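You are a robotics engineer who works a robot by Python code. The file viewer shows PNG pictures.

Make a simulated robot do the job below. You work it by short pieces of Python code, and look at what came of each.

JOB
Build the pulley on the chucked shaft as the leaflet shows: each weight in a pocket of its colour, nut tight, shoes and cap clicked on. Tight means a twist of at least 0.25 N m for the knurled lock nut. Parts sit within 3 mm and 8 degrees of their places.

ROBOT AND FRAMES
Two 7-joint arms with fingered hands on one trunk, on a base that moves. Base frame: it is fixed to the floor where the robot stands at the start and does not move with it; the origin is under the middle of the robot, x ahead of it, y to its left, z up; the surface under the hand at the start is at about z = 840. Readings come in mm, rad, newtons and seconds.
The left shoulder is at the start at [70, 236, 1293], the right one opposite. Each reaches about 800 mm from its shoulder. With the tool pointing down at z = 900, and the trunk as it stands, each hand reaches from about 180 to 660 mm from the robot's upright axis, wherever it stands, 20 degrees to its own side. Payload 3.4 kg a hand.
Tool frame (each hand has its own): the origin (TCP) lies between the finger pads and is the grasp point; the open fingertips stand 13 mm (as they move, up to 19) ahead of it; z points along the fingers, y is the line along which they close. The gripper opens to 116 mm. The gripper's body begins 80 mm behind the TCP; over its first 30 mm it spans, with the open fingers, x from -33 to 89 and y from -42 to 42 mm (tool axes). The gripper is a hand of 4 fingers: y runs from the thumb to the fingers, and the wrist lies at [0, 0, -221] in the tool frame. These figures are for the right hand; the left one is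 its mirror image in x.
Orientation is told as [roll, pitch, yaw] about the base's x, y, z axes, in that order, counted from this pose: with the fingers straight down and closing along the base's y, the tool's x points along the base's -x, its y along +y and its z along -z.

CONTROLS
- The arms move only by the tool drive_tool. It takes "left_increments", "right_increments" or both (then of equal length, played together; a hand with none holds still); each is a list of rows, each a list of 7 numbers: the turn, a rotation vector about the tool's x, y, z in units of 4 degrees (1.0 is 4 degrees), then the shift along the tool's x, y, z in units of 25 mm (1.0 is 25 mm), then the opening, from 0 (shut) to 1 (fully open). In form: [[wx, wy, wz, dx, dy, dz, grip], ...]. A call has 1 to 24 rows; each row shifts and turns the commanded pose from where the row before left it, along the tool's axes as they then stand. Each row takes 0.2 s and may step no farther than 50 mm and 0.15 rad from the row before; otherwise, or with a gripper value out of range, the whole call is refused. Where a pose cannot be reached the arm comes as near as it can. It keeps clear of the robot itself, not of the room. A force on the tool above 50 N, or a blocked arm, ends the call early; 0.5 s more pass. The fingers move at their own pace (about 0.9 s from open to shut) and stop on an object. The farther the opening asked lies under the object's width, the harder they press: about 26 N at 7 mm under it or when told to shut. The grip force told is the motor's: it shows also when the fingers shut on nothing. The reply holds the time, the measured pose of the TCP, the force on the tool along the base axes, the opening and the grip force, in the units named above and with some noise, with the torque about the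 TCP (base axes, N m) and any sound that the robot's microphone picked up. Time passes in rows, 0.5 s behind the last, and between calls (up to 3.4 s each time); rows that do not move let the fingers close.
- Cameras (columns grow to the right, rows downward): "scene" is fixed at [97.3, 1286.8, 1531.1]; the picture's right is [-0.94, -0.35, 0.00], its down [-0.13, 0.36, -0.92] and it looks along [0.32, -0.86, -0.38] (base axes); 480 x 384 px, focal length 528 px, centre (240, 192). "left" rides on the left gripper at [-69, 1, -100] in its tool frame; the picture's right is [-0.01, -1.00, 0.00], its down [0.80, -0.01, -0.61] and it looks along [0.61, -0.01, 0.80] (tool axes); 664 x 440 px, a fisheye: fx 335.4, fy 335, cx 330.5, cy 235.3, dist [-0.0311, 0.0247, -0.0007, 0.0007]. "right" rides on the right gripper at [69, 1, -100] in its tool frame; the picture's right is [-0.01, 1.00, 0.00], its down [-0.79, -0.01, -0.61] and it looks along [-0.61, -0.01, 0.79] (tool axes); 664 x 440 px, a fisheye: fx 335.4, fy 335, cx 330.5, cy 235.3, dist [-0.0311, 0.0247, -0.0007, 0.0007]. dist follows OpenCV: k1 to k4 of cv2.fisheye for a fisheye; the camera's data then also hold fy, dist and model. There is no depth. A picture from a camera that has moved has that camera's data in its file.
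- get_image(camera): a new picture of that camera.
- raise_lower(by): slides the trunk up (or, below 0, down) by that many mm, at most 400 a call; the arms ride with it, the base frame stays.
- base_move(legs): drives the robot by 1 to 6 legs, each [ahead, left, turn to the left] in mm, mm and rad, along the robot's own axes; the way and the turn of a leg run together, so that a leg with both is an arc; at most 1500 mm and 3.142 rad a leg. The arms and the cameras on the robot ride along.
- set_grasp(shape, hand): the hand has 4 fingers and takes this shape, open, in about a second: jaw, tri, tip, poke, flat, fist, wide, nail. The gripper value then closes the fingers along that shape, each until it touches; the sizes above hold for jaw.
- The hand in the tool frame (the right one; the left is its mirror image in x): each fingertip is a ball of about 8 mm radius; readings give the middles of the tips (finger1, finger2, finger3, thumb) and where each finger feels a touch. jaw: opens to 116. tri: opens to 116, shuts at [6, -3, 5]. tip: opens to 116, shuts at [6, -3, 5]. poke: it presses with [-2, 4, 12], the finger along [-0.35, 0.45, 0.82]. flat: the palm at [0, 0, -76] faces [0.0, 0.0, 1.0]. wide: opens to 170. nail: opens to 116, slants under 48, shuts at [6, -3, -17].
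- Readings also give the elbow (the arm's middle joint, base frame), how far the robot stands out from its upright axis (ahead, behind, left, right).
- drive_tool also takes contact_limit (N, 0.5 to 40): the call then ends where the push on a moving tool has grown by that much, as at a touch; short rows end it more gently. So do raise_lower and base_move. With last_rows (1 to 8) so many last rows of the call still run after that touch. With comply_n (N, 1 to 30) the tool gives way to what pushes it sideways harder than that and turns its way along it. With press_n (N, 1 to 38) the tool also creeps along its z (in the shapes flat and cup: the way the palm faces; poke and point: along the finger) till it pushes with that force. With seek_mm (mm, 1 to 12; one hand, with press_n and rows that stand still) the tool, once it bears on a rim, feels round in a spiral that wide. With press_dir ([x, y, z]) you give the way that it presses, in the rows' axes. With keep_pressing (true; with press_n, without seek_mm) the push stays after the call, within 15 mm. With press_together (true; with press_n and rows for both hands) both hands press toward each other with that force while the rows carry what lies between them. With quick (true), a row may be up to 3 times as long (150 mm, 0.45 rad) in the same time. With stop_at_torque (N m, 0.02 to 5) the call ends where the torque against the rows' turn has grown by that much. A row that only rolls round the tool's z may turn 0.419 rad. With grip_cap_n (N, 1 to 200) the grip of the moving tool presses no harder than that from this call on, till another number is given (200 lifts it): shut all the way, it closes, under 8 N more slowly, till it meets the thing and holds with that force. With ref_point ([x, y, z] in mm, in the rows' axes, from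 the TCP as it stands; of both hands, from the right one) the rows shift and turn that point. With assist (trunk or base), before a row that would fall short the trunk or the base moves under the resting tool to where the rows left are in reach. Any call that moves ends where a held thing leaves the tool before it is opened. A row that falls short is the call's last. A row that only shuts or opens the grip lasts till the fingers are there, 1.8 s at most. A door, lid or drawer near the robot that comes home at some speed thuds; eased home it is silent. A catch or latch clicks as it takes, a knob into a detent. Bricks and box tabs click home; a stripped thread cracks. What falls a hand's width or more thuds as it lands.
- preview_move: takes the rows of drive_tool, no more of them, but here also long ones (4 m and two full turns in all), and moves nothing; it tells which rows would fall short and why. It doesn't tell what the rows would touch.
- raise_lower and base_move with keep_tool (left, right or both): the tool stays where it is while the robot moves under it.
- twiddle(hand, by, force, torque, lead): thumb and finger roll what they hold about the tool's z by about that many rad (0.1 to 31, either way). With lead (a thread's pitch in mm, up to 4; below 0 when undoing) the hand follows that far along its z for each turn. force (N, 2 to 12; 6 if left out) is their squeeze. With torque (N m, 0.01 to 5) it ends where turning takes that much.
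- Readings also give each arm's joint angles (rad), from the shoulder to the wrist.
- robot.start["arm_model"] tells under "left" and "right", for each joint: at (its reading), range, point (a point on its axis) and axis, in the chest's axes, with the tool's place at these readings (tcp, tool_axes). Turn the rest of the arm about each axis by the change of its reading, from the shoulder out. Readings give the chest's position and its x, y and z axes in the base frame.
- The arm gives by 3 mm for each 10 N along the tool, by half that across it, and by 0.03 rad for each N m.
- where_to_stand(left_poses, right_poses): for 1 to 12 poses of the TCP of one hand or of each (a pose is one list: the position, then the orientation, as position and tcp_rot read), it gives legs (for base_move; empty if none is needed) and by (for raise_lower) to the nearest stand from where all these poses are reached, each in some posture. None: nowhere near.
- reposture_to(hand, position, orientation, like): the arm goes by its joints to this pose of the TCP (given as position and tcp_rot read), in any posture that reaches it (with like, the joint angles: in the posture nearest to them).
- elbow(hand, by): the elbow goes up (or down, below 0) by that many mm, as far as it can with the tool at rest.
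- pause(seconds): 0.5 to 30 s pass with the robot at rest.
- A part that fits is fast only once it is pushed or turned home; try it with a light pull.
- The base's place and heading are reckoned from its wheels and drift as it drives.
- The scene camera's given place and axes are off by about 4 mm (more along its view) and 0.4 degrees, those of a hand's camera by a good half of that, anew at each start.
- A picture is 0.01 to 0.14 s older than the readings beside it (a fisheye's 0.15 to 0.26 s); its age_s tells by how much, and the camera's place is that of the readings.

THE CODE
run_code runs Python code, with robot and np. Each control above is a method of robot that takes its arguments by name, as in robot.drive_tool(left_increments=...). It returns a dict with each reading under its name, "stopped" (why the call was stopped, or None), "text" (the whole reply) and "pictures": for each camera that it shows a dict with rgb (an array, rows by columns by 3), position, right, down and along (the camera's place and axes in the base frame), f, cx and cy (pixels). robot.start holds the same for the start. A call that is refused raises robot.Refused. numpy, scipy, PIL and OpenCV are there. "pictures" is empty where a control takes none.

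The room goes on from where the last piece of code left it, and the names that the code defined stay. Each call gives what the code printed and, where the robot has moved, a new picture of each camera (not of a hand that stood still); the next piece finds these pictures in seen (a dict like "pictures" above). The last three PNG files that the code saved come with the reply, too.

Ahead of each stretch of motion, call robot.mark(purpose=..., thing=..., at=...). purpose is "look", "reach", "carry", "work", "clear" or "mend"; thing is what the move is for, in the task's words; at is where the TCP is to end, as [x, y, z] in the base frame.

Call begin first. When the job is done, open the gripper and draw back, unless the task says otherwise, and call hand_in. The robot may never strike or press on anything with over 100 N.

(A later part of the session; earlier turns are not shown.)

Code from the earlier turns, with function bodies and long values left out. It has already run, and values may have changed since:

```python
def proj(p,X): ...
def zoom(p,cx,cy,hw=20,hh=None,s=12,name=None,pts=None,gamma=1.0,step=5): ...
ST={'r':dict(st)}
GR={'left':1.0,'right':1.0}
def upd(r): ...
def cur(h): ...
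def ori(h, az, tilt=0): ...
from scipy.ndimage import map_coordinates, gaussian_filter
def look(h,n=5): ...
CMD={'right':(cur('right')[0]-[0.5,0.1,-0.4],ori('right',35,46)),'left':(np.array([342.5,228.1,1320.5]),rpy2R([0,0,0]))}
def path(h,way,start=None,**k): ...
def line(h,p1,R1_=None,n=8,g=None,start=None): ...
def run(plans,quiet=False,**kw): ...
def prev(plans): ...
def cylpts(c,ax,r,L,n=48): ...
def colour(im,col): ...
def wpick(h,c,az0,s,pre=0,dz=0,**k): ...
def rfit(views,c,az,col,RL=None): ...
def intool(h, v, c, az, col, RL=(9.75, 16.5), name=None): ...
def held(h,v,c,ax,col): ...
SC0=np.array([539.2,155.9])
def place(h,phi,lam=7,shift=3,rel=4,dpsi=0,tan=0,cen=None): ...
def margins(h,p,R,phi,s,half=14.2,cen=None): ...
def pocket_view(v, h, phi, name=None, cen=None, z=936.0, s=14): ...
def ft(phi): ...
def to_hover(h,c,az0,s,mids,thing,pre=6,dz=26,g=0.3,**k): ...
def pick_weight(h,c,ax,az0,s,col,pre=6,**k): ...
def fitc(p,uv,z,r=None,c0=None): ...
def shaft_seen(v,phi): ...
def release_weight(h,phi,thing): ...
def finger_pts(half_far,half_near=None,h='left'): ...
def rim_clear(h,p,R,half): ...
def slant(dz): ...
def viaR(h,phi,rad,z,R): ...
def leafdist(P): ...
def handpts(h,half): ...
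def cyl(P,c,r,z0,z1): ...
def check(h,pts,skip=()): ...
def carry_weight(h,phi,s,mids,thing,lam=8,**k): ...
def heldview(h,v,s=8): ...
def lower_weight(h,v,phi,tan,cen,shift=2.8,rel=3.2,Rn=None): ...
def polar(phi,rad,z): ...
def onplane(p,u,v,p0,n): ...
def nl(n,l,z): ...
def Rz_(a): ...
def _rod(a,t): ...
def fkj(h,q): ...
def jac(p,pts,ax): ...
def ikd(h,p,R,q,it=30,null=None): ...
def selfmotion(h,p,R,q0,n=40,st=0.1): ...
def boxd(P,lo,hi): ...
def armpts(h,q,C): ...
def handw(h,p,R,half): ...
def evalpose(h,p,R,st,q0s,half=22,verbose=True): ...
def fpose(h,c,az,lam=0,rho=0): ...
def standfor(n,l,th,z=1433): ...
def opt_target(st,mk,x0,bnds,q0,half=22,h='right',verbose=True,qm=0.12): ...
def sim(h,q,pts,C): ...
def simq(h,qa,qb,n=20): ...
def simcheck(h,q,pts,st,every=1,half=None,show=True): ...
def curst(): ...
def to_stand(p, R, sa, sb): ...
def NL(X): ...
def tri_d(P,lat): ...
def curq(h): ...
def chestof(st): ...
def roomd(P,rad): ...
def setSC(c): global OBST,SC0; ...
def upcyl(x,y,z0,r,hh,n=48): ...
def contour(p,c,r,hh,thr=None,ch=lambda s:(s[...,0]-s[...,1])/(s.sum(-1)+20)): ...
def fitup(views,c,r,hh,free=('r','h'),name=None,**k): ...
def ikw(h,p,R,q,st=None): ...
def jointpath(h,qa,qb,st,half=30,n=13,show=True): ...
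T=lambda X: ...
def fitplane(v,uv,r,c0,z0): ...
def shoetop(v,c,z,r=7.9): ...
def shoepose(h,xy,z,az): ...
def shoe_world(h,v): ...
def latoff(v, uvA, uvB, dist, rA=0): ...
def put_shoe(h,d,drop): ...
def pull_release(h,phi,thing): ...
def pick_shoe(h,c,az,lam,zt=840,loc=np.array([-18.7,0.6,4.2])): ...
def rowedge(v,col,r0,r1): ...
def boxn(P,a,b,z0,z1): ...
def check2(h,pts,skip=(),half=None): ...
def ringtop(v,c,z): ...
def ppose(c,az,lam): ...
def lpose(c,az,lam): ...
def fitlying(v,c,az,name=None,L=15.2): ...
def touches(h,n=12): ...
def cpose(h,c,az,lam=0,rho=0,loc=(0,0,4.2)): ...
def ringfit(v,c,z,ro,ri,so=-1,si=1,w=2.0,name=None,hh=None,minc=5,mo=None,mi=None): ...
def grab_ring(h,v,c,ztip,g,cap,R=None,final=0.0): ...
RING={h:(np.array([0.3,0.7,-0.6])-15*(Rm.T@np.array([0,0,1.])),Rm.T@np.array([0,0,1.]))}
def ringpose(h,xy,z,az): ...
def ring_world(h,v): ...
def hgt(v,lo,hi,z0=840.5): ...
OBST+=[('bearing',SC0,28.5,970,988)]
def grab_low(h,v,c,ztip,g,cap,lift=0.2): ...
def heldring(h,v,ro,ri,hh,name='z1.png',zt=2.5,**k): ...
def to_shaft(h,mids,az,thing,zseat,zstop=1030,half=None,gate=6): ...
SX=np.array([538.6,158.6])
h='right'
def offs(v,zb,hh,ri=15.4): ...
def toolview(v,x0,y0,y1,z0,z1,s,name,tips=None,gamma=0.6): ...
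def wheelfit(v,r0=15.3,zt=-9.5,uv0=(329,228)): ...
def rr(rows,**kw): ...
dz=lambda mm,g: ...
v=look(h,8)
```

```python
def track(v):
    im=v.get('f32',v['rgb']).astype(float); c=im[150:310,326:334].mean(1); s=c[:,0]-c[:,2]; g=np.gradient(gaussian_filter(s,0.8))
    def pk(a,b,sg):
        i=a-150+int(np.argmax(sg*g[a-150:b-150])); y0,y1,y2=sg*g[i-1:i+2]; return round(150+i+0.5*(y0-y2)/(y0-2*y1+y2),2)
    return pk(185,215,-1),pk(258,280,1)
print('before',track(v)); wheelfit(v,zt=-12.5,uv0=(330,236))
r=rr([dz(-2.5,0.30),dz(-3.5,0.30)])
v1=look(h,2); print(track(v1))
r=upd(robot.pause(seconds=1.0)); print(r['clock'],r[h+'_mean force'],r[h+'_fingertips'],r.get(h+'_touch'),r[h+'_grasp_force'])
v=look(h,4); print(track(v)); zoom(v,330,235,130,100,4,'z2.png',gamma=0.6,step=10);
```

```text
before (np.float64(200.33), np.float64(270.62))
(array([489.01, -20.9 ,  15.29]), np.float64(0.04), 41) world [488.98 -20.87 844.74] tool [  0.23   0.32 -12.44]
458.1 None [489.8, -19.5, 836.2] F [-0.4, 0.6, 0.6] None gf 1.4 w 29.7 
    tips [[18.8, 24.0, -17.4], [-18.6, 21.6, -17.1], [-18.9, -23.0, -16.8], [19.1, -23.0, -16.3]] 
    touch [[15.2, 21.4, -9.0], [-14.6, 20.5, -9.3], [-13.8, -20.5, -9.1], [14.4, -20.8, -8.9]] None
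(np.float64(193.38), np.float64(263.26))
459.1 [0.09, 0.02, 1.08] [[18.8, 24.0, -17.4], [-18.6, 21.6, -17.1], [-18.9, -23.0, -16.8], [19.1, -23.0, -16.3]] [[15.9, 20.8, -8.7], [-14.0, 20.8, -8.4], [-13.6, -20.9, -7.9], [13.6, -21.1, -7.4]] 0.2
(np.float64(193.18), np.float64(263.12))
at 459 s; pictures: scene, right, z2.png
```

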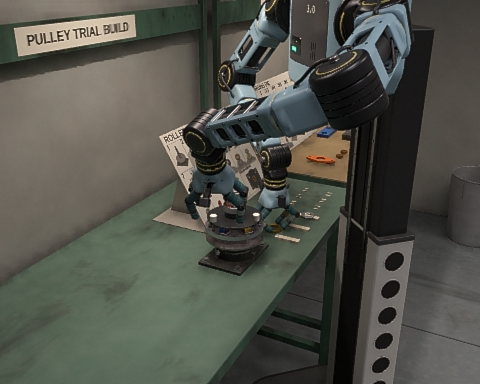

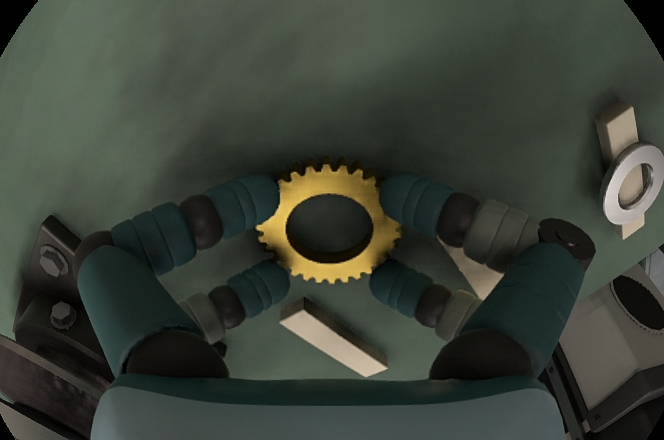

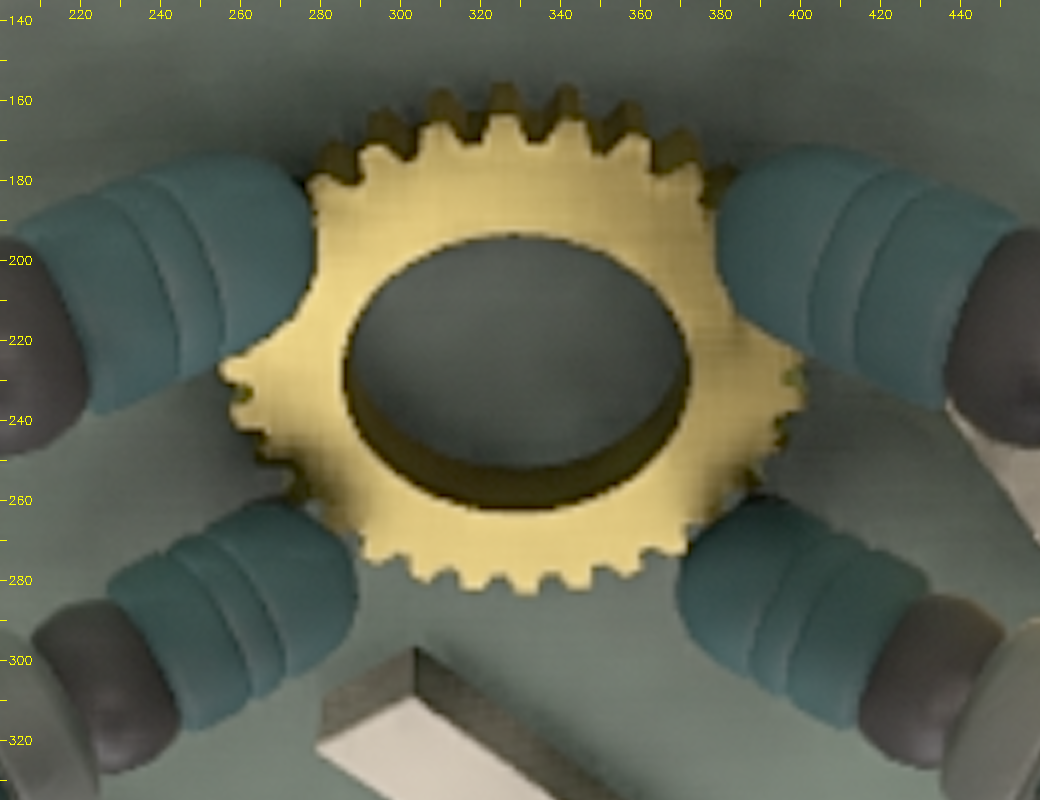

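```python
r=rr([dz(-5,0.30),dz(-7,0.22),dz(-2,0.17),dz(0,0.17),dz(0,0.17)])
v=look(h,12); toolview(v,-19,-50,50,-45,10,10,'z1.png',ST['r'][h+'_fingertips'][1:3]); zoom(v,330,235,130,100,4,'z2.png',gamma=0.6,step=10);
```

```text
460.1 None [490.0, -20.5, 852.0] F [0.1, 1.2, -0.3] [0.23, 0.12, -0.82] gf 4.1 w 28.9 
    tips [[18.8, 24.0, -17.4], [-18.6, 21.6, -17.1], [-18.9, -23.0, -16.8], [19.1, -23.0, -16.3]] 
    touch [[13.7, 20.9, -7.9], [-13.6, 21.8, -9.2], [-13.7, -20.8, -8.0], [13.8, -21.3, -8.2]] None
at 460 s; pictures: scene, right, z1.png, z2.png
```

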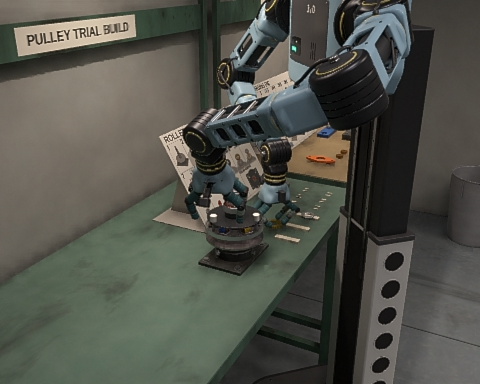

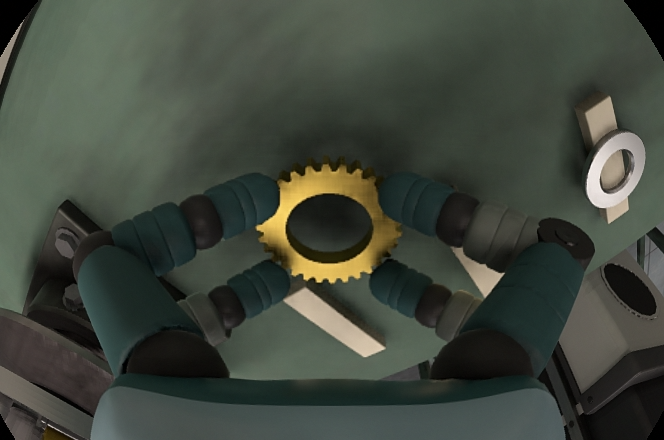

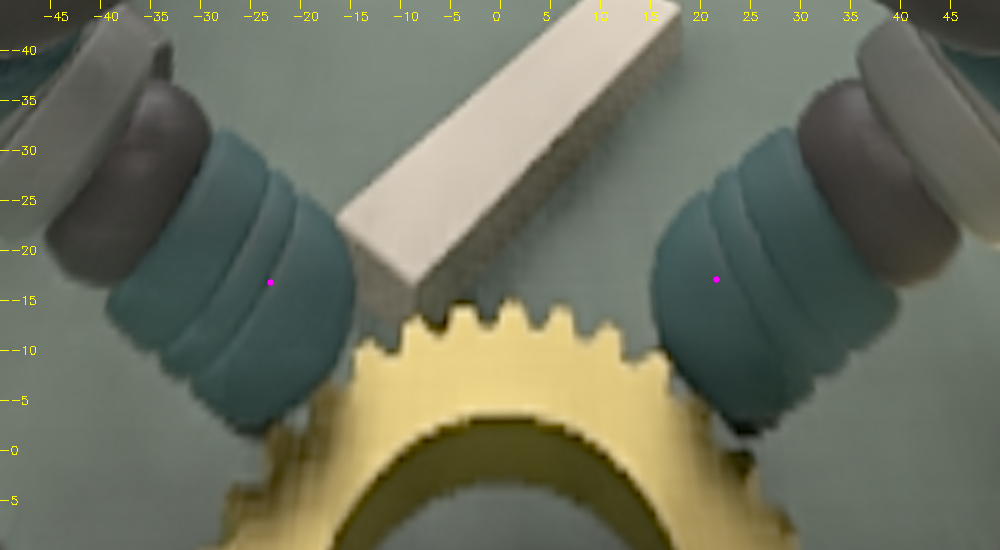

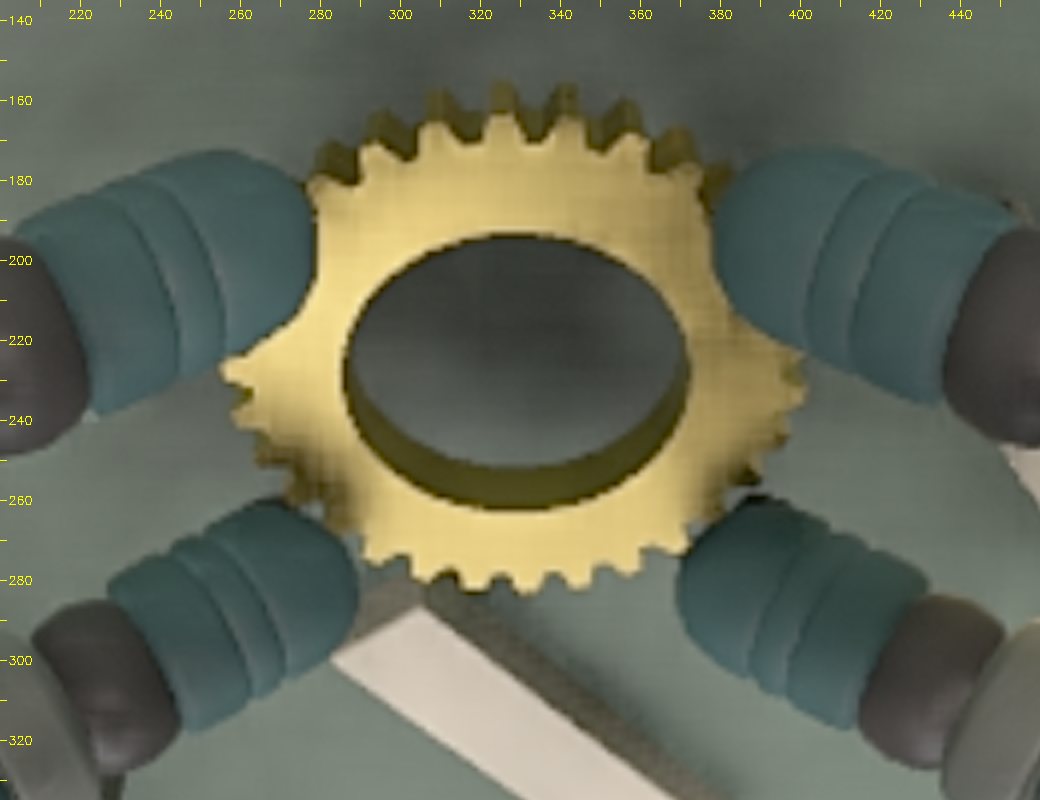

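```python
print(track(v)); wheelfit(v,zt=-8.6,uv0=(330,228))
r=upd(robot.pause(seconds=2.0)); print(r['clock'],r[h+'_mean force'],r[h+'_fingertips'],r.get(h+'_touch'),r[h+'_grasp_force'])
v=look(h,12); print(track(v)); wheelfit(v,zt=-8.6,uv0=(330,228))
toolview(v,-14,-50,50,-30,15,10,'z1.png')
```

```text
(np.float64(192.97), np.float64(263.06))
(array([490.31, -21.33,  15.34]), np.float64(0.02), 41) world [490.44 -21.46 860.84] tool [ 0.9   0.34 -8.85]
462.1 [-0.07, -0.04, -0.6] [[18.8, 24.0, -17.4], [-18.6, 21.6, -17.1], [-18.9, -23.0, -16.8], [19.1, -23.0, -16.3]] [[14.2, 20.7, -8.2], [-13.9, 21.3, -9.6], [-14.3, -21.1, -8.2], [13.8, -21.5, -8.0]] 3.9
(np.float64(192.86), np.float64(263.09))
(array([490.28, -21.47,  15.36]), np.float64(0.05), 41) world [490.47 -21.67 860.96] tool [ 1.    0.39 -8.98]
at 462 s; pictures: scene, z1.png
```

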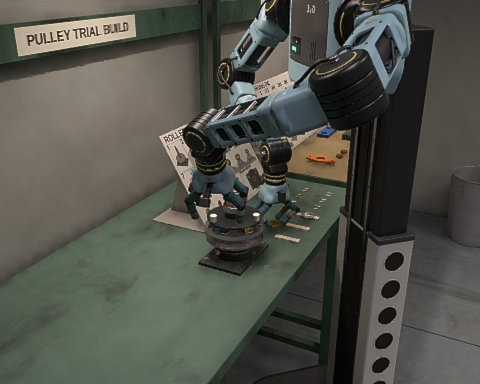

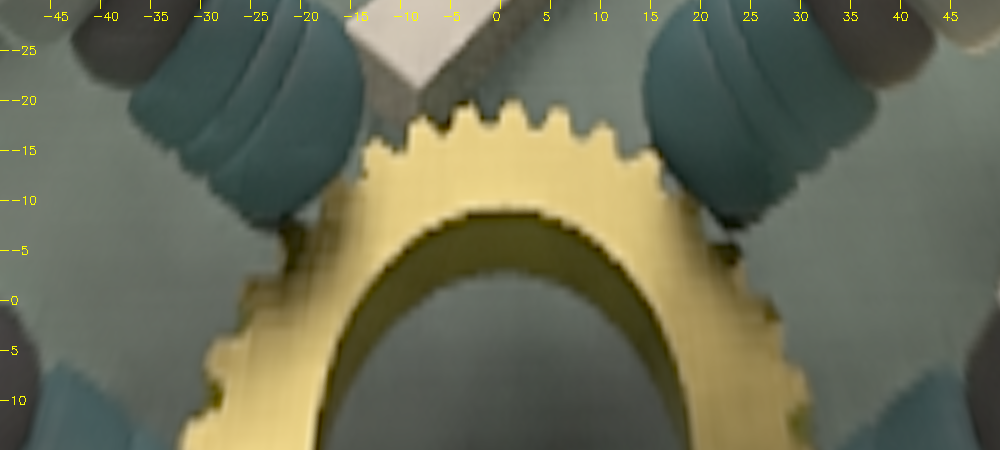

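```python
pm,Rm=cur(h); CMD[h]=(pm.copy(),ori(h,135)); p,R=CMD[h]; g=GR[h]; print(g)
RING[h]=(np.array([0.95,0.37,-2.9]),Rm.T@np.array([0,0,1.]))
tgt=np.array([*SX,1072.])-np.array([1.0,0.5,0])-R@RING[h][0]
way=[(p+[8,4,35],R,g),(np.array([530,20,955.]),R,g),(np.array([560,62,1025.]),R,g),(np.array([562,100,1068.]),R,g),(tgt,R,g)]
pts=path(h,way,step=17,blend=18); check2(h,pts,half=34); qs=simcheck(h,curq(h),pts,curst(),half=34)
for p_,R_,_ in pts:
    b=p_+R_@RING[h][0]; rr_=np.hypot(*(b[:2]-SC0)); assert b[2]>1066 or rr_>54+(48 if b[2]<985 else 0),(b,rr_)
r0=prev({h:pts[:24]}); assert 'every row' in r0['text']
robot.mark(purpose='carry',thing='gold toothed wheel',at=[*SX,1011])
r=run({h:pts})
v=look(h,8); vl=look('left',8); print(track(v)); print(ring_world(h,v))
zoom(v,332,225,85,85,5,'z1.png',gamma=0.6,step=10); u=proj(vl,np.array([*SX,1055.])); zoom(vl,u[0],u[1],60,50,8,'z2.png',gamma=0.6,step=10);
```

```text
0.17
near 21 {'shaft': (6.2, 17), 'sheaves': (12.8, 8), 'shoe': (15.3, 9), 'table': (8.1, 0)}
21 {'Hshaft': (6, 17), 'lim': (13, 13), 'err': (0, 20)} q end [ 0.94  0.51 -1.56  2.19  0.95 -1.64 -1.6 ] el [ 728.  -78. 1286.]
every row is in reach
right fingertips at the last pose, as now bent (base frame): [[534.0, 129.0, 1086.0], [507.0, 157.0, 1086.0], [539.0, 189.0, 1086.0], [566.0, 162.0, 1086.0]]
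right pos [536.9, 159.4, 1068.8] rot [-0.002, -0.008, 2.361] F [-0.2, 0.9, 0.0] M [0.02, 0.04, 0.02] w 29.2 gf 4.0
   tips [[19.2, 22.7, -16.7], [-18.6, 21.6, -17.1], [-18.9, -23.0, -16.8], [19.1, -23.0, -16.3]] q [0.937, 0.515, -1.559, 2.204, 0.942, -1.642, -1.6] elbow [726.8, -80.4, 1282.3]
    {'stopped': None, 'clock': 466.9, 'right_touch': [[14.0, 20.4, -8.8], [-14.4, 20.1, -9.1], [-13.6, -22.3, -7.5], [13.4, -20.4, -7.4]], "right joints allow a turn about the tool's z of": [5.061, -1.571], 'robot x, y, heading': [297.1, 21.3, 0.67], 'chest position': [299.9, 23.1, 1432.3]}
   err right [-0.3  0.4 -0.3] [0.007 0.004 0.005]
(np.float64(193.08), np.float64(263.0))
(array([ 537.32697912,  158.44818022, 1071.69156151]), array([-0.00001367,  0.00282833,  0.999996  ]))
at 467 s; pictures: scene, right, z1.png, z2.png
```

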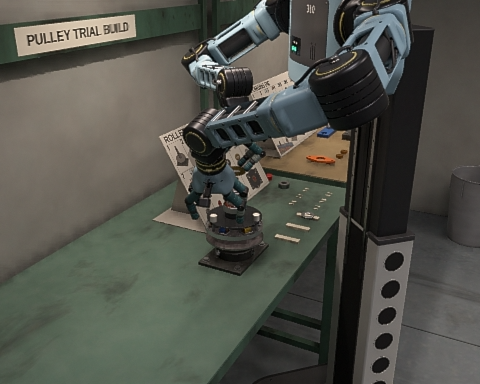

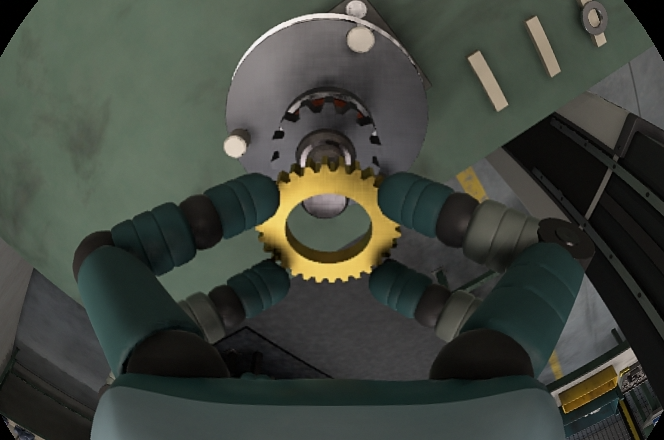

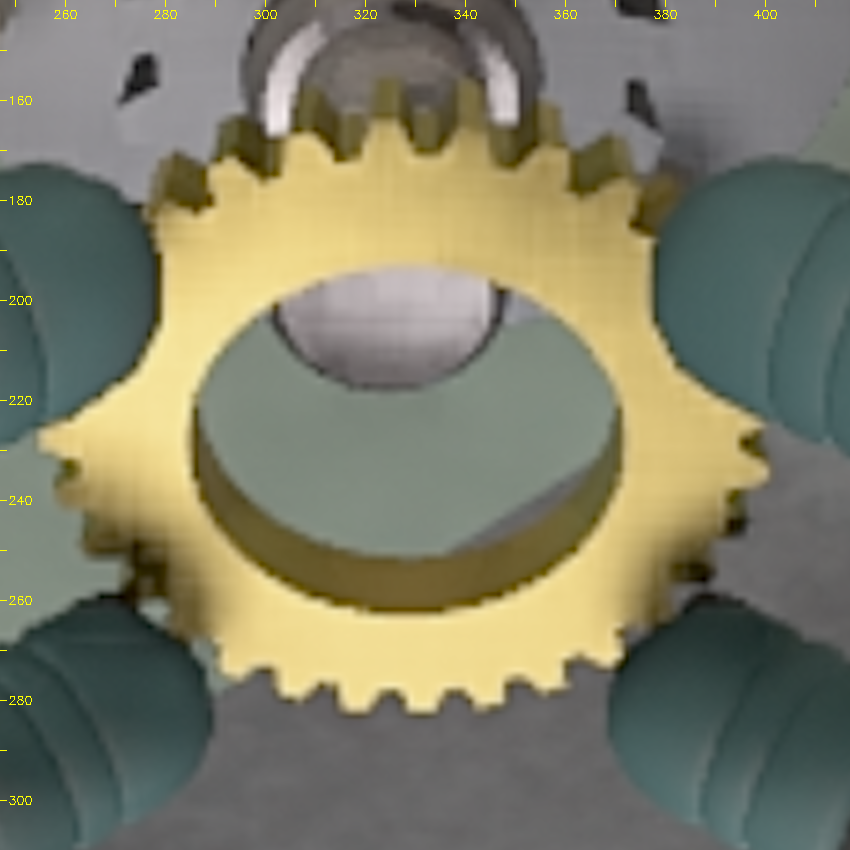

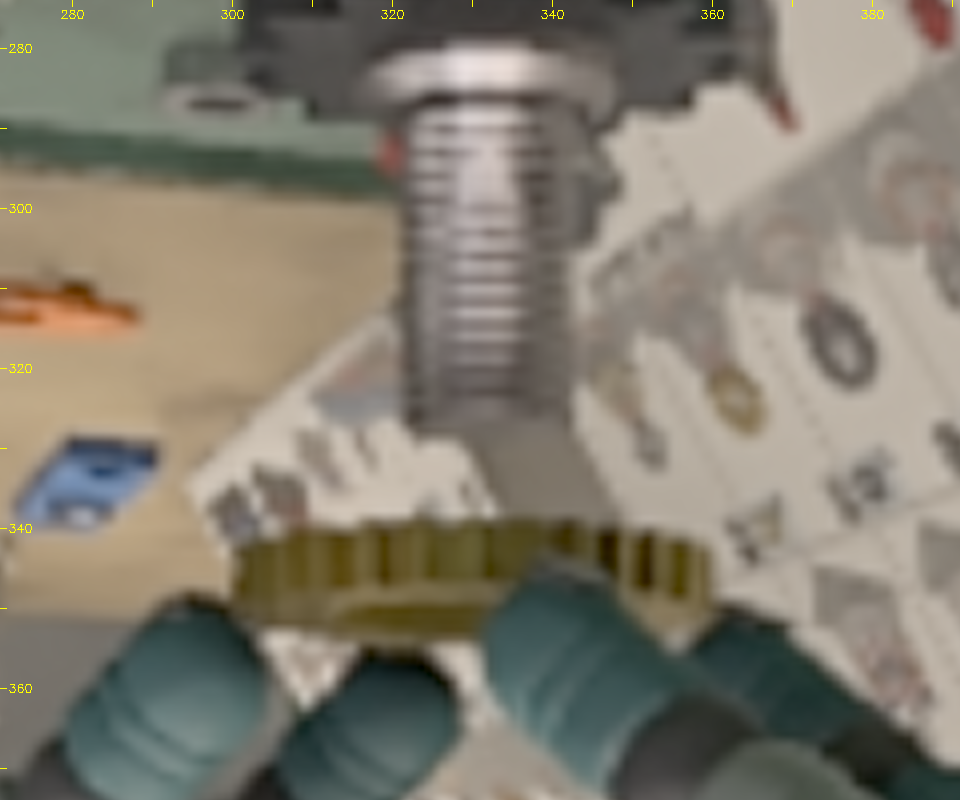

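```python
p,R=CMD[h]
pts=line(h,p+[1.7,0.3,-8],n=1); pts+=line(h,p+[1.5,0,-45],n=5,start=pts[-1][:2])
r=run({h:pts},contact_limit=3)
v=look(h,10); vl=look('left',10); print(track(v)); offs(v,1027,6,15.3)
zoom(v,332,240,85,85,5,'z1.png',gamma=0.6,step=10); u=proj(vl,np.array([*SX,1028.])); zoom(vl,u[0],u[1],45,35,11,'z2.png',gamma=0.6,step=10);
```

```text
right pos [537.8, 158.0, 1024.3] rot [-0.004, -0.008, 2.361] F [0.4, -0.5, 0.0] M [-0.01, 0.03, 0.0] w 29.2 gf 3.9
   tips [[19.4, 21.6, -17.4], [-18.6, 21.6, -17.1], [-18.9, -23.0, -16.8], [19.1, -23.0, -16.3]] q [0.881, 0.517, -1.628, 2.11, 0.848, -1.539, -1.642] elbow [720.3, -86.3, 1270.3]
    {'stopped': None, 'clock': 469.2, 'right_touch': [[14.4, 20.7, -9.0], [-14.2, 20.7, -8.7], [-14.1, -21.3, -7.7], [13.5, -21.4, -8.3]], "right joints allow a turn about the tool's z of": [5.411, -1.745], 'robot x, y, heading': [297.1, 21.3, 0.67], 'chest position': [299.9, 23.1, 1432.3]}
   err right [-0.9 -1.   0.2] [0.008 0.003 0.005]
(np.float64(193.44), np.float64(271.32))
top (array([539.43, 156.17,   8.17]), np.float64(0.06), 70)
top by size [ 538.31  157.32 1056.41]
plate (array([539.1 , 156.25,  67.58]), np.float64(0.51), 57)
ring model [ 538.22  157.04 1027.19]
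bore (array([538.33, 157.29,  15.23]), np.float64(0.1), 65)
at 469 s; pictures: scene, right, z1.png, z2.png
```

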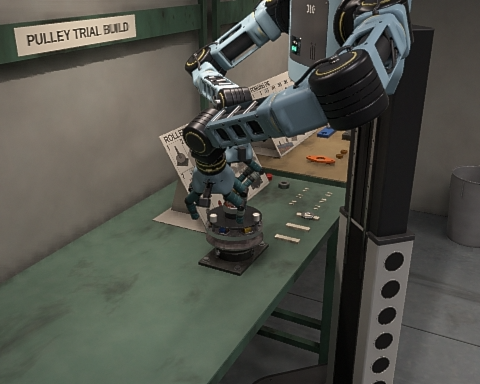

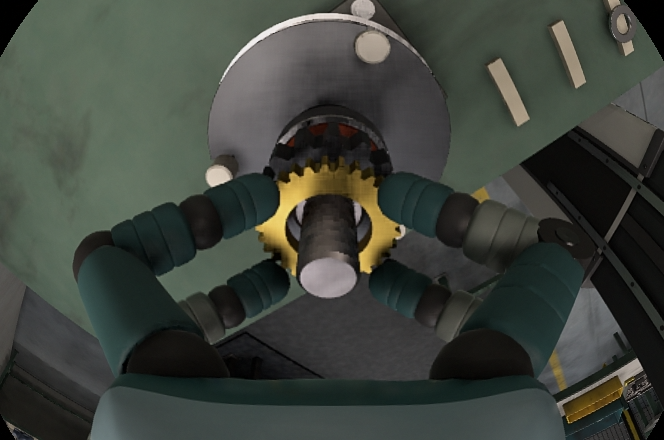

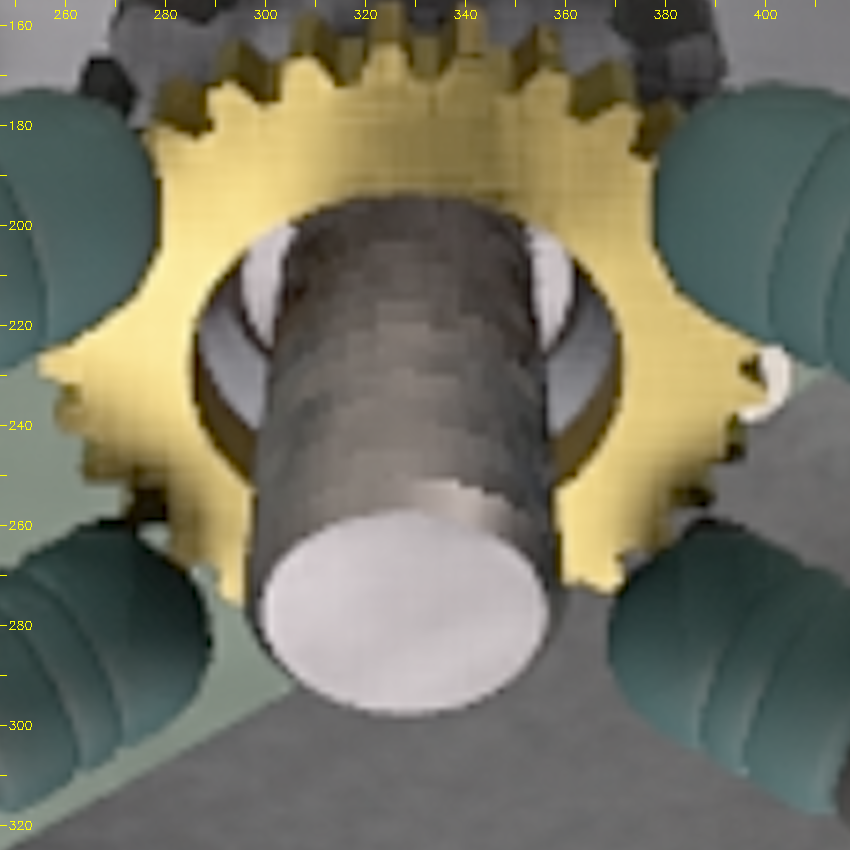

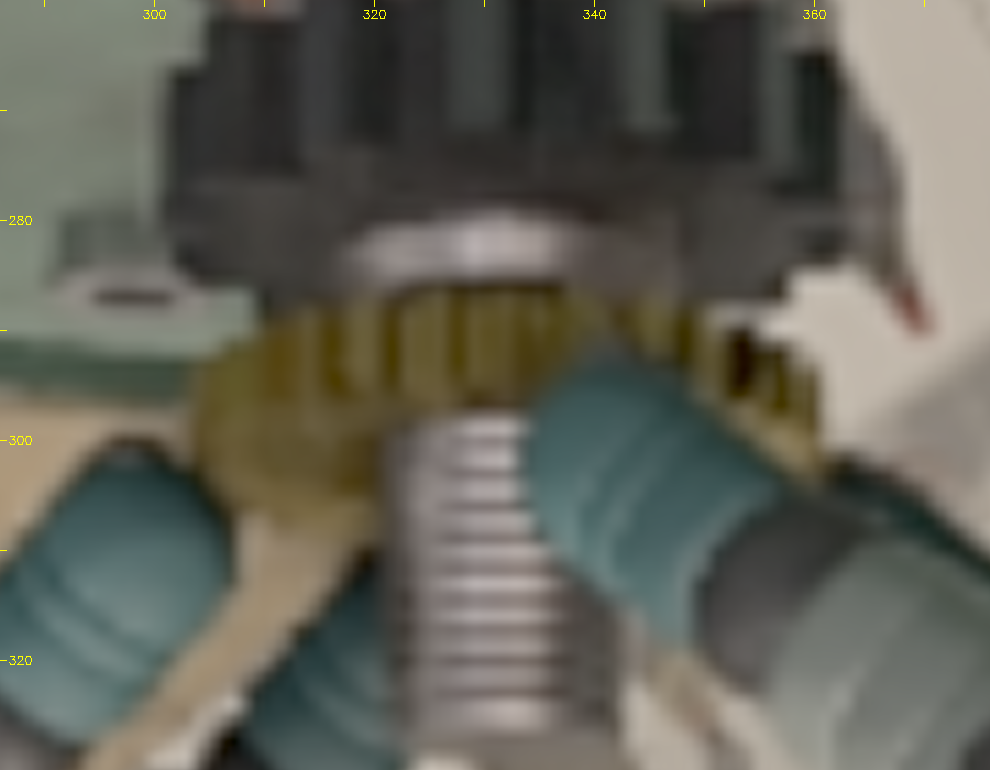

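```python
p,R=CMD[h]
r=run({h:line(h,p+[0.15,-0.2,-16.5],n=7)},contact_limit=4)
v=look(h,10); vl=look('left',10); print(track(v)); print(ring_world(h,v))
zoom(v,332,240,85,85,5,'z1.png',gamma=0.6,step=10); u=proj(vl,np.array([*SX,1018.])); zoom(vl,u[0],u[1],45,35,11,'z2.png',gamma=0.6,step=10);
```

```text
right pos [538.2, 158.4, 1013.5] rot [-0.002, -0.008, 2.361] F [-0.2, 0.4, -1.5] M [0.0, 0.05, 0.01] w 29.3 gf 4.6
   tips [[19.0, 23.3, -17.6], [-18.6, 21.6, -17.1], [-18.9, -23.0, -16.8], [19.1, -22.6, -17.2]] q [0.869, 0.513, -1.642, 2.082, 0.827, -1.515, -1.649] elbow [718.7, -87.2, 1268.0]
    {'stopped': "stopped in row 7 (right hand): the force on the tool changed by as much as was asked; the commanded pose now lies on the row's line, as far along as the tool got", 'clock': 471.2, 'right_touch': [[14.2, 20.6, -10.1], [-13.6, 20.7, -8.6], [-14.5, -20.5, -8.4], [13.8, -20.3, -8.3]], "right joints allow a turn about the tool's z of": [5.411, -1.92], 'robot x, y, heading': [297.1, 21.3, 0.67], 'chest position': [300.2, 23.4, 1432.2]}
   err right [-0.6 -0.5  0. ] [0.007 0.004 0.005]
(np.float64(193.95), np.float64(275.73))
(array([ 538.62697912,  157.44818022, 1016.39156151]), array([-0.00001367,  0.00282833,  0.999996  ]))
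at 471 s; pictures: scene, right, z1.png, z2.png
```

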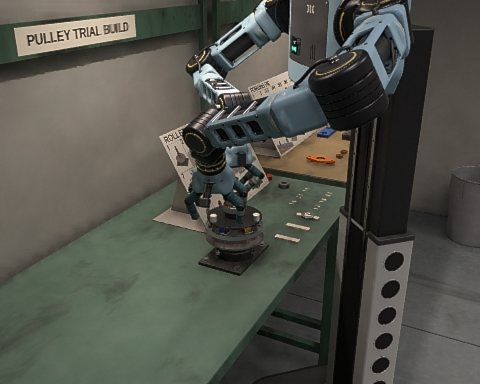

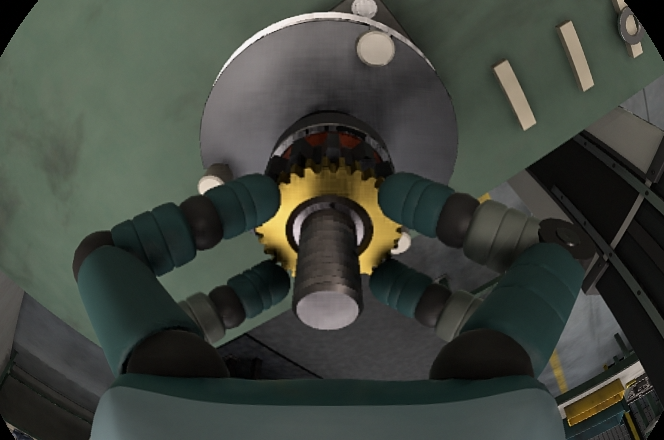

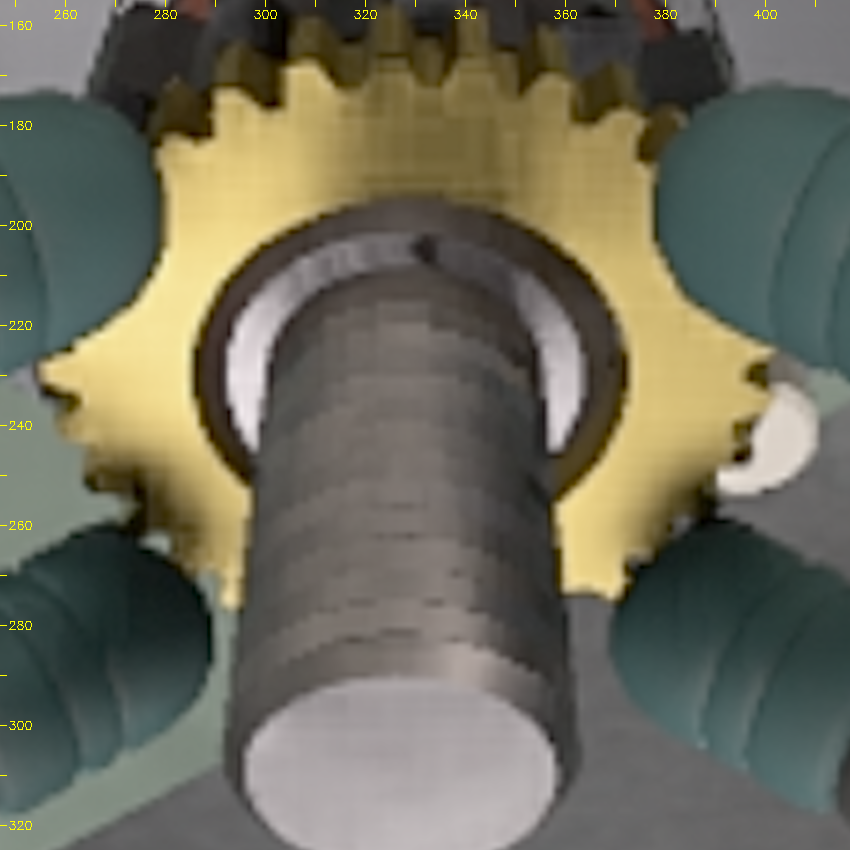

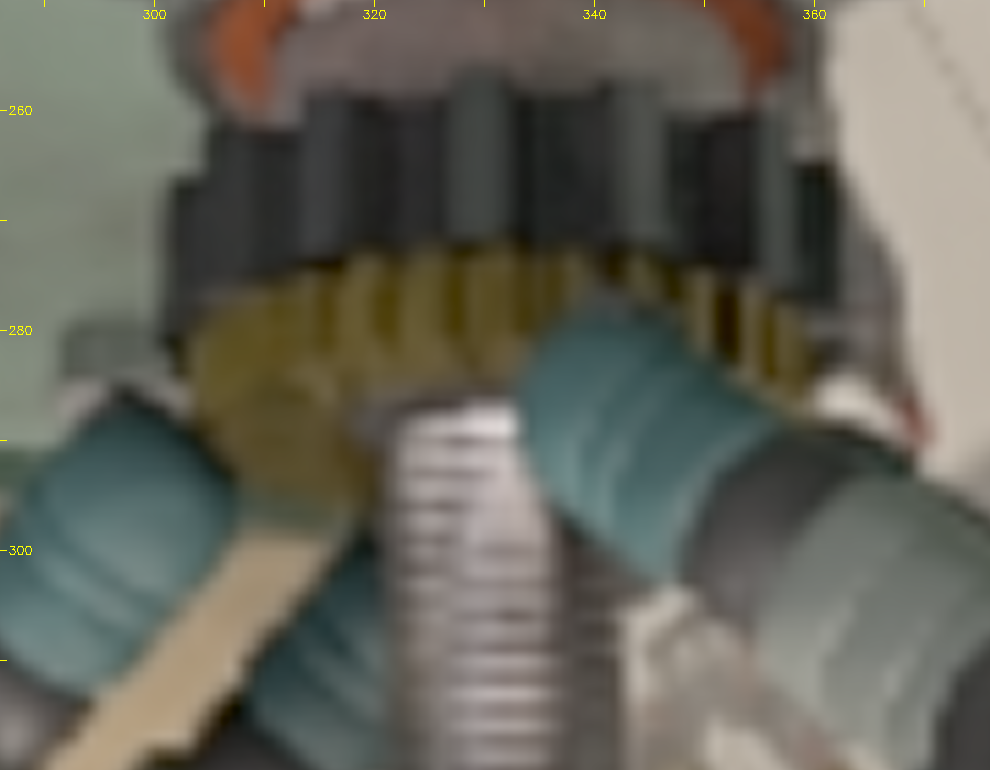

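```python
p,R=CMD[h]
robot.mark(purpose='clear',thing='gold toothed wheel',at=list(p+[0,0,14]))
r=run({h:[(p+[0,0,-0.8],R,0.17),(p+[0,0,-0.8],R,0.40),(p+[0,0,4],R,0.48),(p+[0,0,14],R,0.55)]})
v=look(h,10); vl=look('left',10)
zoom(v,332,225,85,85,5,'z1.png',gamma=0.6,step=10); u=proj(vl,np.array([*SX,1018.])); zoom(vl,u[0],u[1],45,35,11,'z2.png',gamma=0.6,step=10);
```

```text
right pos [538.4, 158.6, 1028.7] rot [-0.004, -0.008, 2.361] F [0.3, 0.1, 0.6] M [0.01, -0.02, 0.0] w 64.0 gf 0.1
   tips [[18.9, 40.0, -3.3], [-18.7, 40.9, -3.4], [-18.9, -40.1, -2.5], [18.8, -40.5, -1.1]] q [0.887, 0.515, -1.623, 2.115, 0.853, -1.546, -1.639] elbow [723.1, -86.1, 1270.9]
    {'stopped': None, 'clock': 473.2, "right joints allow a turn about the tool's z of": [5.411, -1.745], 'robot x, y, heading': [297.1, 21.3, 0.67], 'chest position': [299.9, 23.1, 1432.3]}
   err right [-0.4 -0.3  1.2] [0.008 0.003 0.005]
at 473 s; pictures: scene, right, z1.png, z2.png
```

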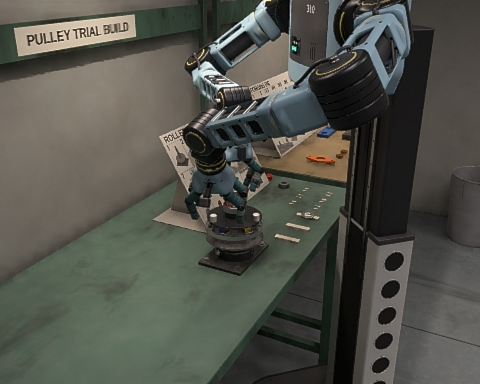

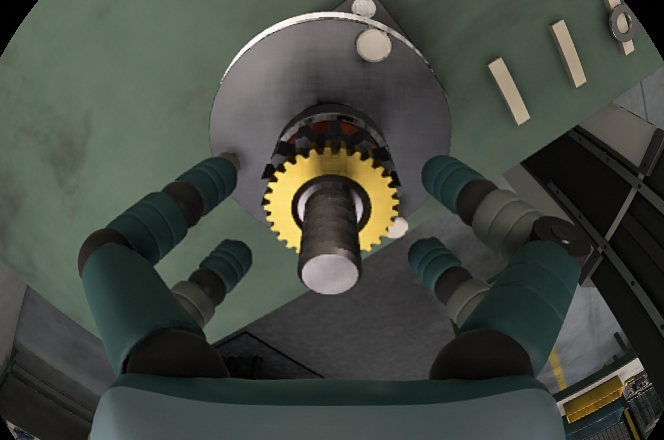

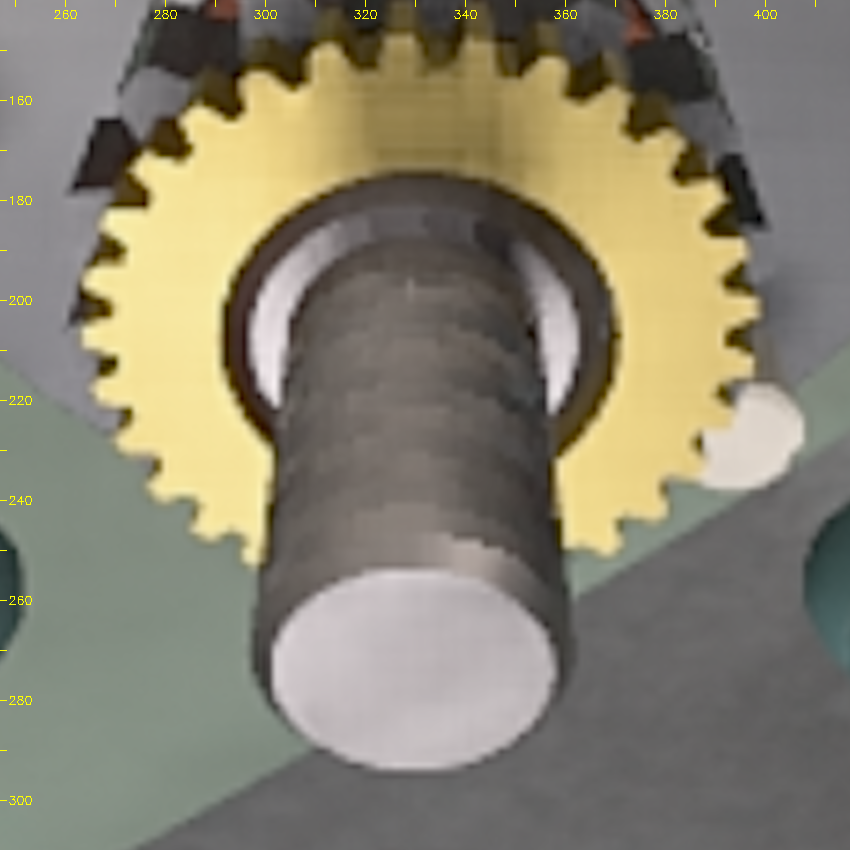

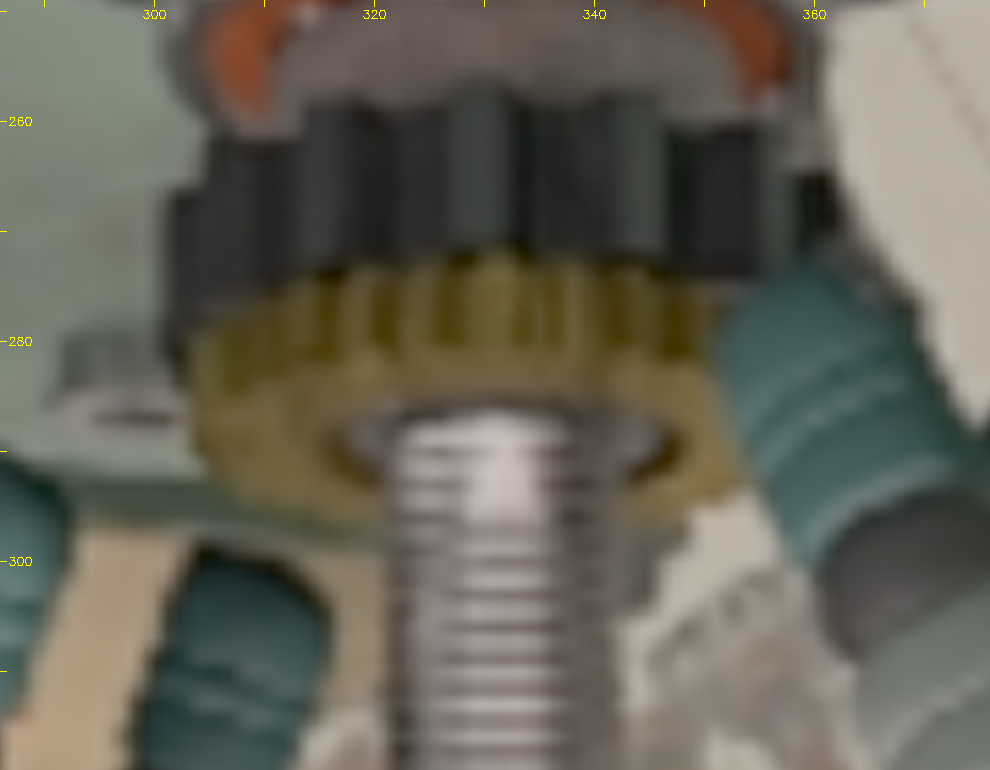

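```python
OBST.append(('gold',np.array(SC0),27,1014,1022))
p,R=CMD[h]
way=[(p+[45,-55,5],R,0.55),(np.array([565,40,1005.]),ori(h,140),0.5),(np.array([510,-40,935.]),ori(h,155),0.42),(np.array([455,-105,895.]),ori(h,168),0.36),(np.array([418,-131,872.]),ori(h,174),0.33)]
pts=path(h,way,step=34,blend=18)
check2(h,pts,half=46); qs=simcheck(h,curq(h),pts,curst(),half=46)
for x,q in zip(pts,qs): print(x[0].round(),q.round(2))
r0=prev({h:pts})
```

```text
near 14 {'shaft2': (21.2, 0), 'sheaves': (23.8, 5), 'shoe': (21.5, 4), 'sprocket': (10.1, 0), 'gold': (9.1, 0), 'washer': (22.5, 12), 'table': (19.2, 13)}
14 {'Hshaft': (21, 0), 'lim': (14, 5), 'err': (-1, 13)} q end [ 0.38  0.85 -2.23  2.05 -0.15 -1.15 -1.88] el [ 663. -235. 1242.]
[ 550.  145. 1029.] [ 0.89  0.58 -1.62  2.15  0.87 -1.54 -1.66]
[ 571.  120. 1031.] [ 0.9   0.71 -1.62  2.22  0.87 -1.51 -1.71]
[ 580.   94. 1028.] [ 0.89  0.82 -1.64  2.28  0.85 -1.47 -1.75]
[ 572.   65. 1016.] [ 0.85  0.89 -1.7   2.34  0.76 -1.42 -1.77]
[ 562.   38. 1002.] [ 0.81  0.96 -1.77  2.38  0.66 -1.38 -1.79]
[548.  15. 983.] [ 0.76  0.98 -1.84  2.38  0.55 -1.33 -1.83]
[533.  -6. 964.] [ 0.71  0.99 -1.91  2.36  0.43 -1.29 -1.85]
[518. -28. 945.] [ 0.66  1.   -1.98  2.33  0.32 -1.24 -1.88]
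[501. -50. 929.] [ 0.61  0.99 -2.04  2.29  0.22 -1.2  -1.89]
[482. -73. 915.] [ 0.56  0.98 -2.1   2.25  0.11 -1.18 -1.9 ]
[463. -95. 901.] [ 0.5   0.96 -2.16  2.2   0.01 -1.16 -1.9 ]
[ 442. -114.  887.] [ 0.44  0.91 -2.2   2.13 -0.08 -1.15 -1.9 ]
[ 425. -126.  876.] [ 0.4   0.87 -2.22  2.08 -0.13 -1.15 -1.89]
[ 418. -131.  872.] [ 0.38  0.85 -2.23  2.05 -0.15 -1.15 -1.88]
every row is in reach
right fingertips at the last pose, as now bent (base frame): [[432.0, -172.0, 873.0], [394.0, -168.0, 873.0], [402.0, -89.0, 874.0], [440.0, -93.0, 872.0]]
at 473 s; pictures: scene
```

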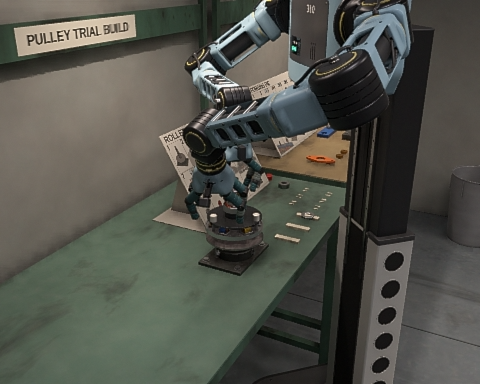

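```python
robot.mark(purpose='reach',thing='white washer',at=[419,-130,839])
r=run({h:pts})
v=look(h,10); vl=look('left',10)
u=proj(v,np.array([419,-130,850.])); zoom(v,u[0],u[1],80,80,5,'z1.png',gamma=0.7,step=10)
u=proj(vl,np.array([*SX,1018.])); zoom(vl,u[0],u[1],45,35,11,'z2.png',gamma=0.6,step=10);
```

```text
right pos [416.2, -130.6, 870.4] rot [-0.002, -0.005, 3.04] F [0.9, 0.9, 0.4] M [0.05, 0.01, 0.0] w 38.4 gf 0.1
   tips [[19.0, 25.4, -15.9], [-19.3, 25.8, -15.3], [-18.7, -25.2, -16.0], [18.0, -25.9, -16.4]] q [0.319, 0.869, -2.169, 2.042, -0.166, -1.14, -1.923] elbow [658.1, -244.8, 1243.9]
    {'stopped': None, 'clock': 476.7, "right joints allow a turn about the tool's z of": [6.109, -1.396], 'robot x, y, heading': [297.1, 21.3, 0.67], 'chest position': [301.1, 22.6, 1433.1]}
   err right [-1.8  0.4 -1.6] [0.003 0.005 0.003]
at 477 s; pictures: scene, right, z1.png, z2.png
```

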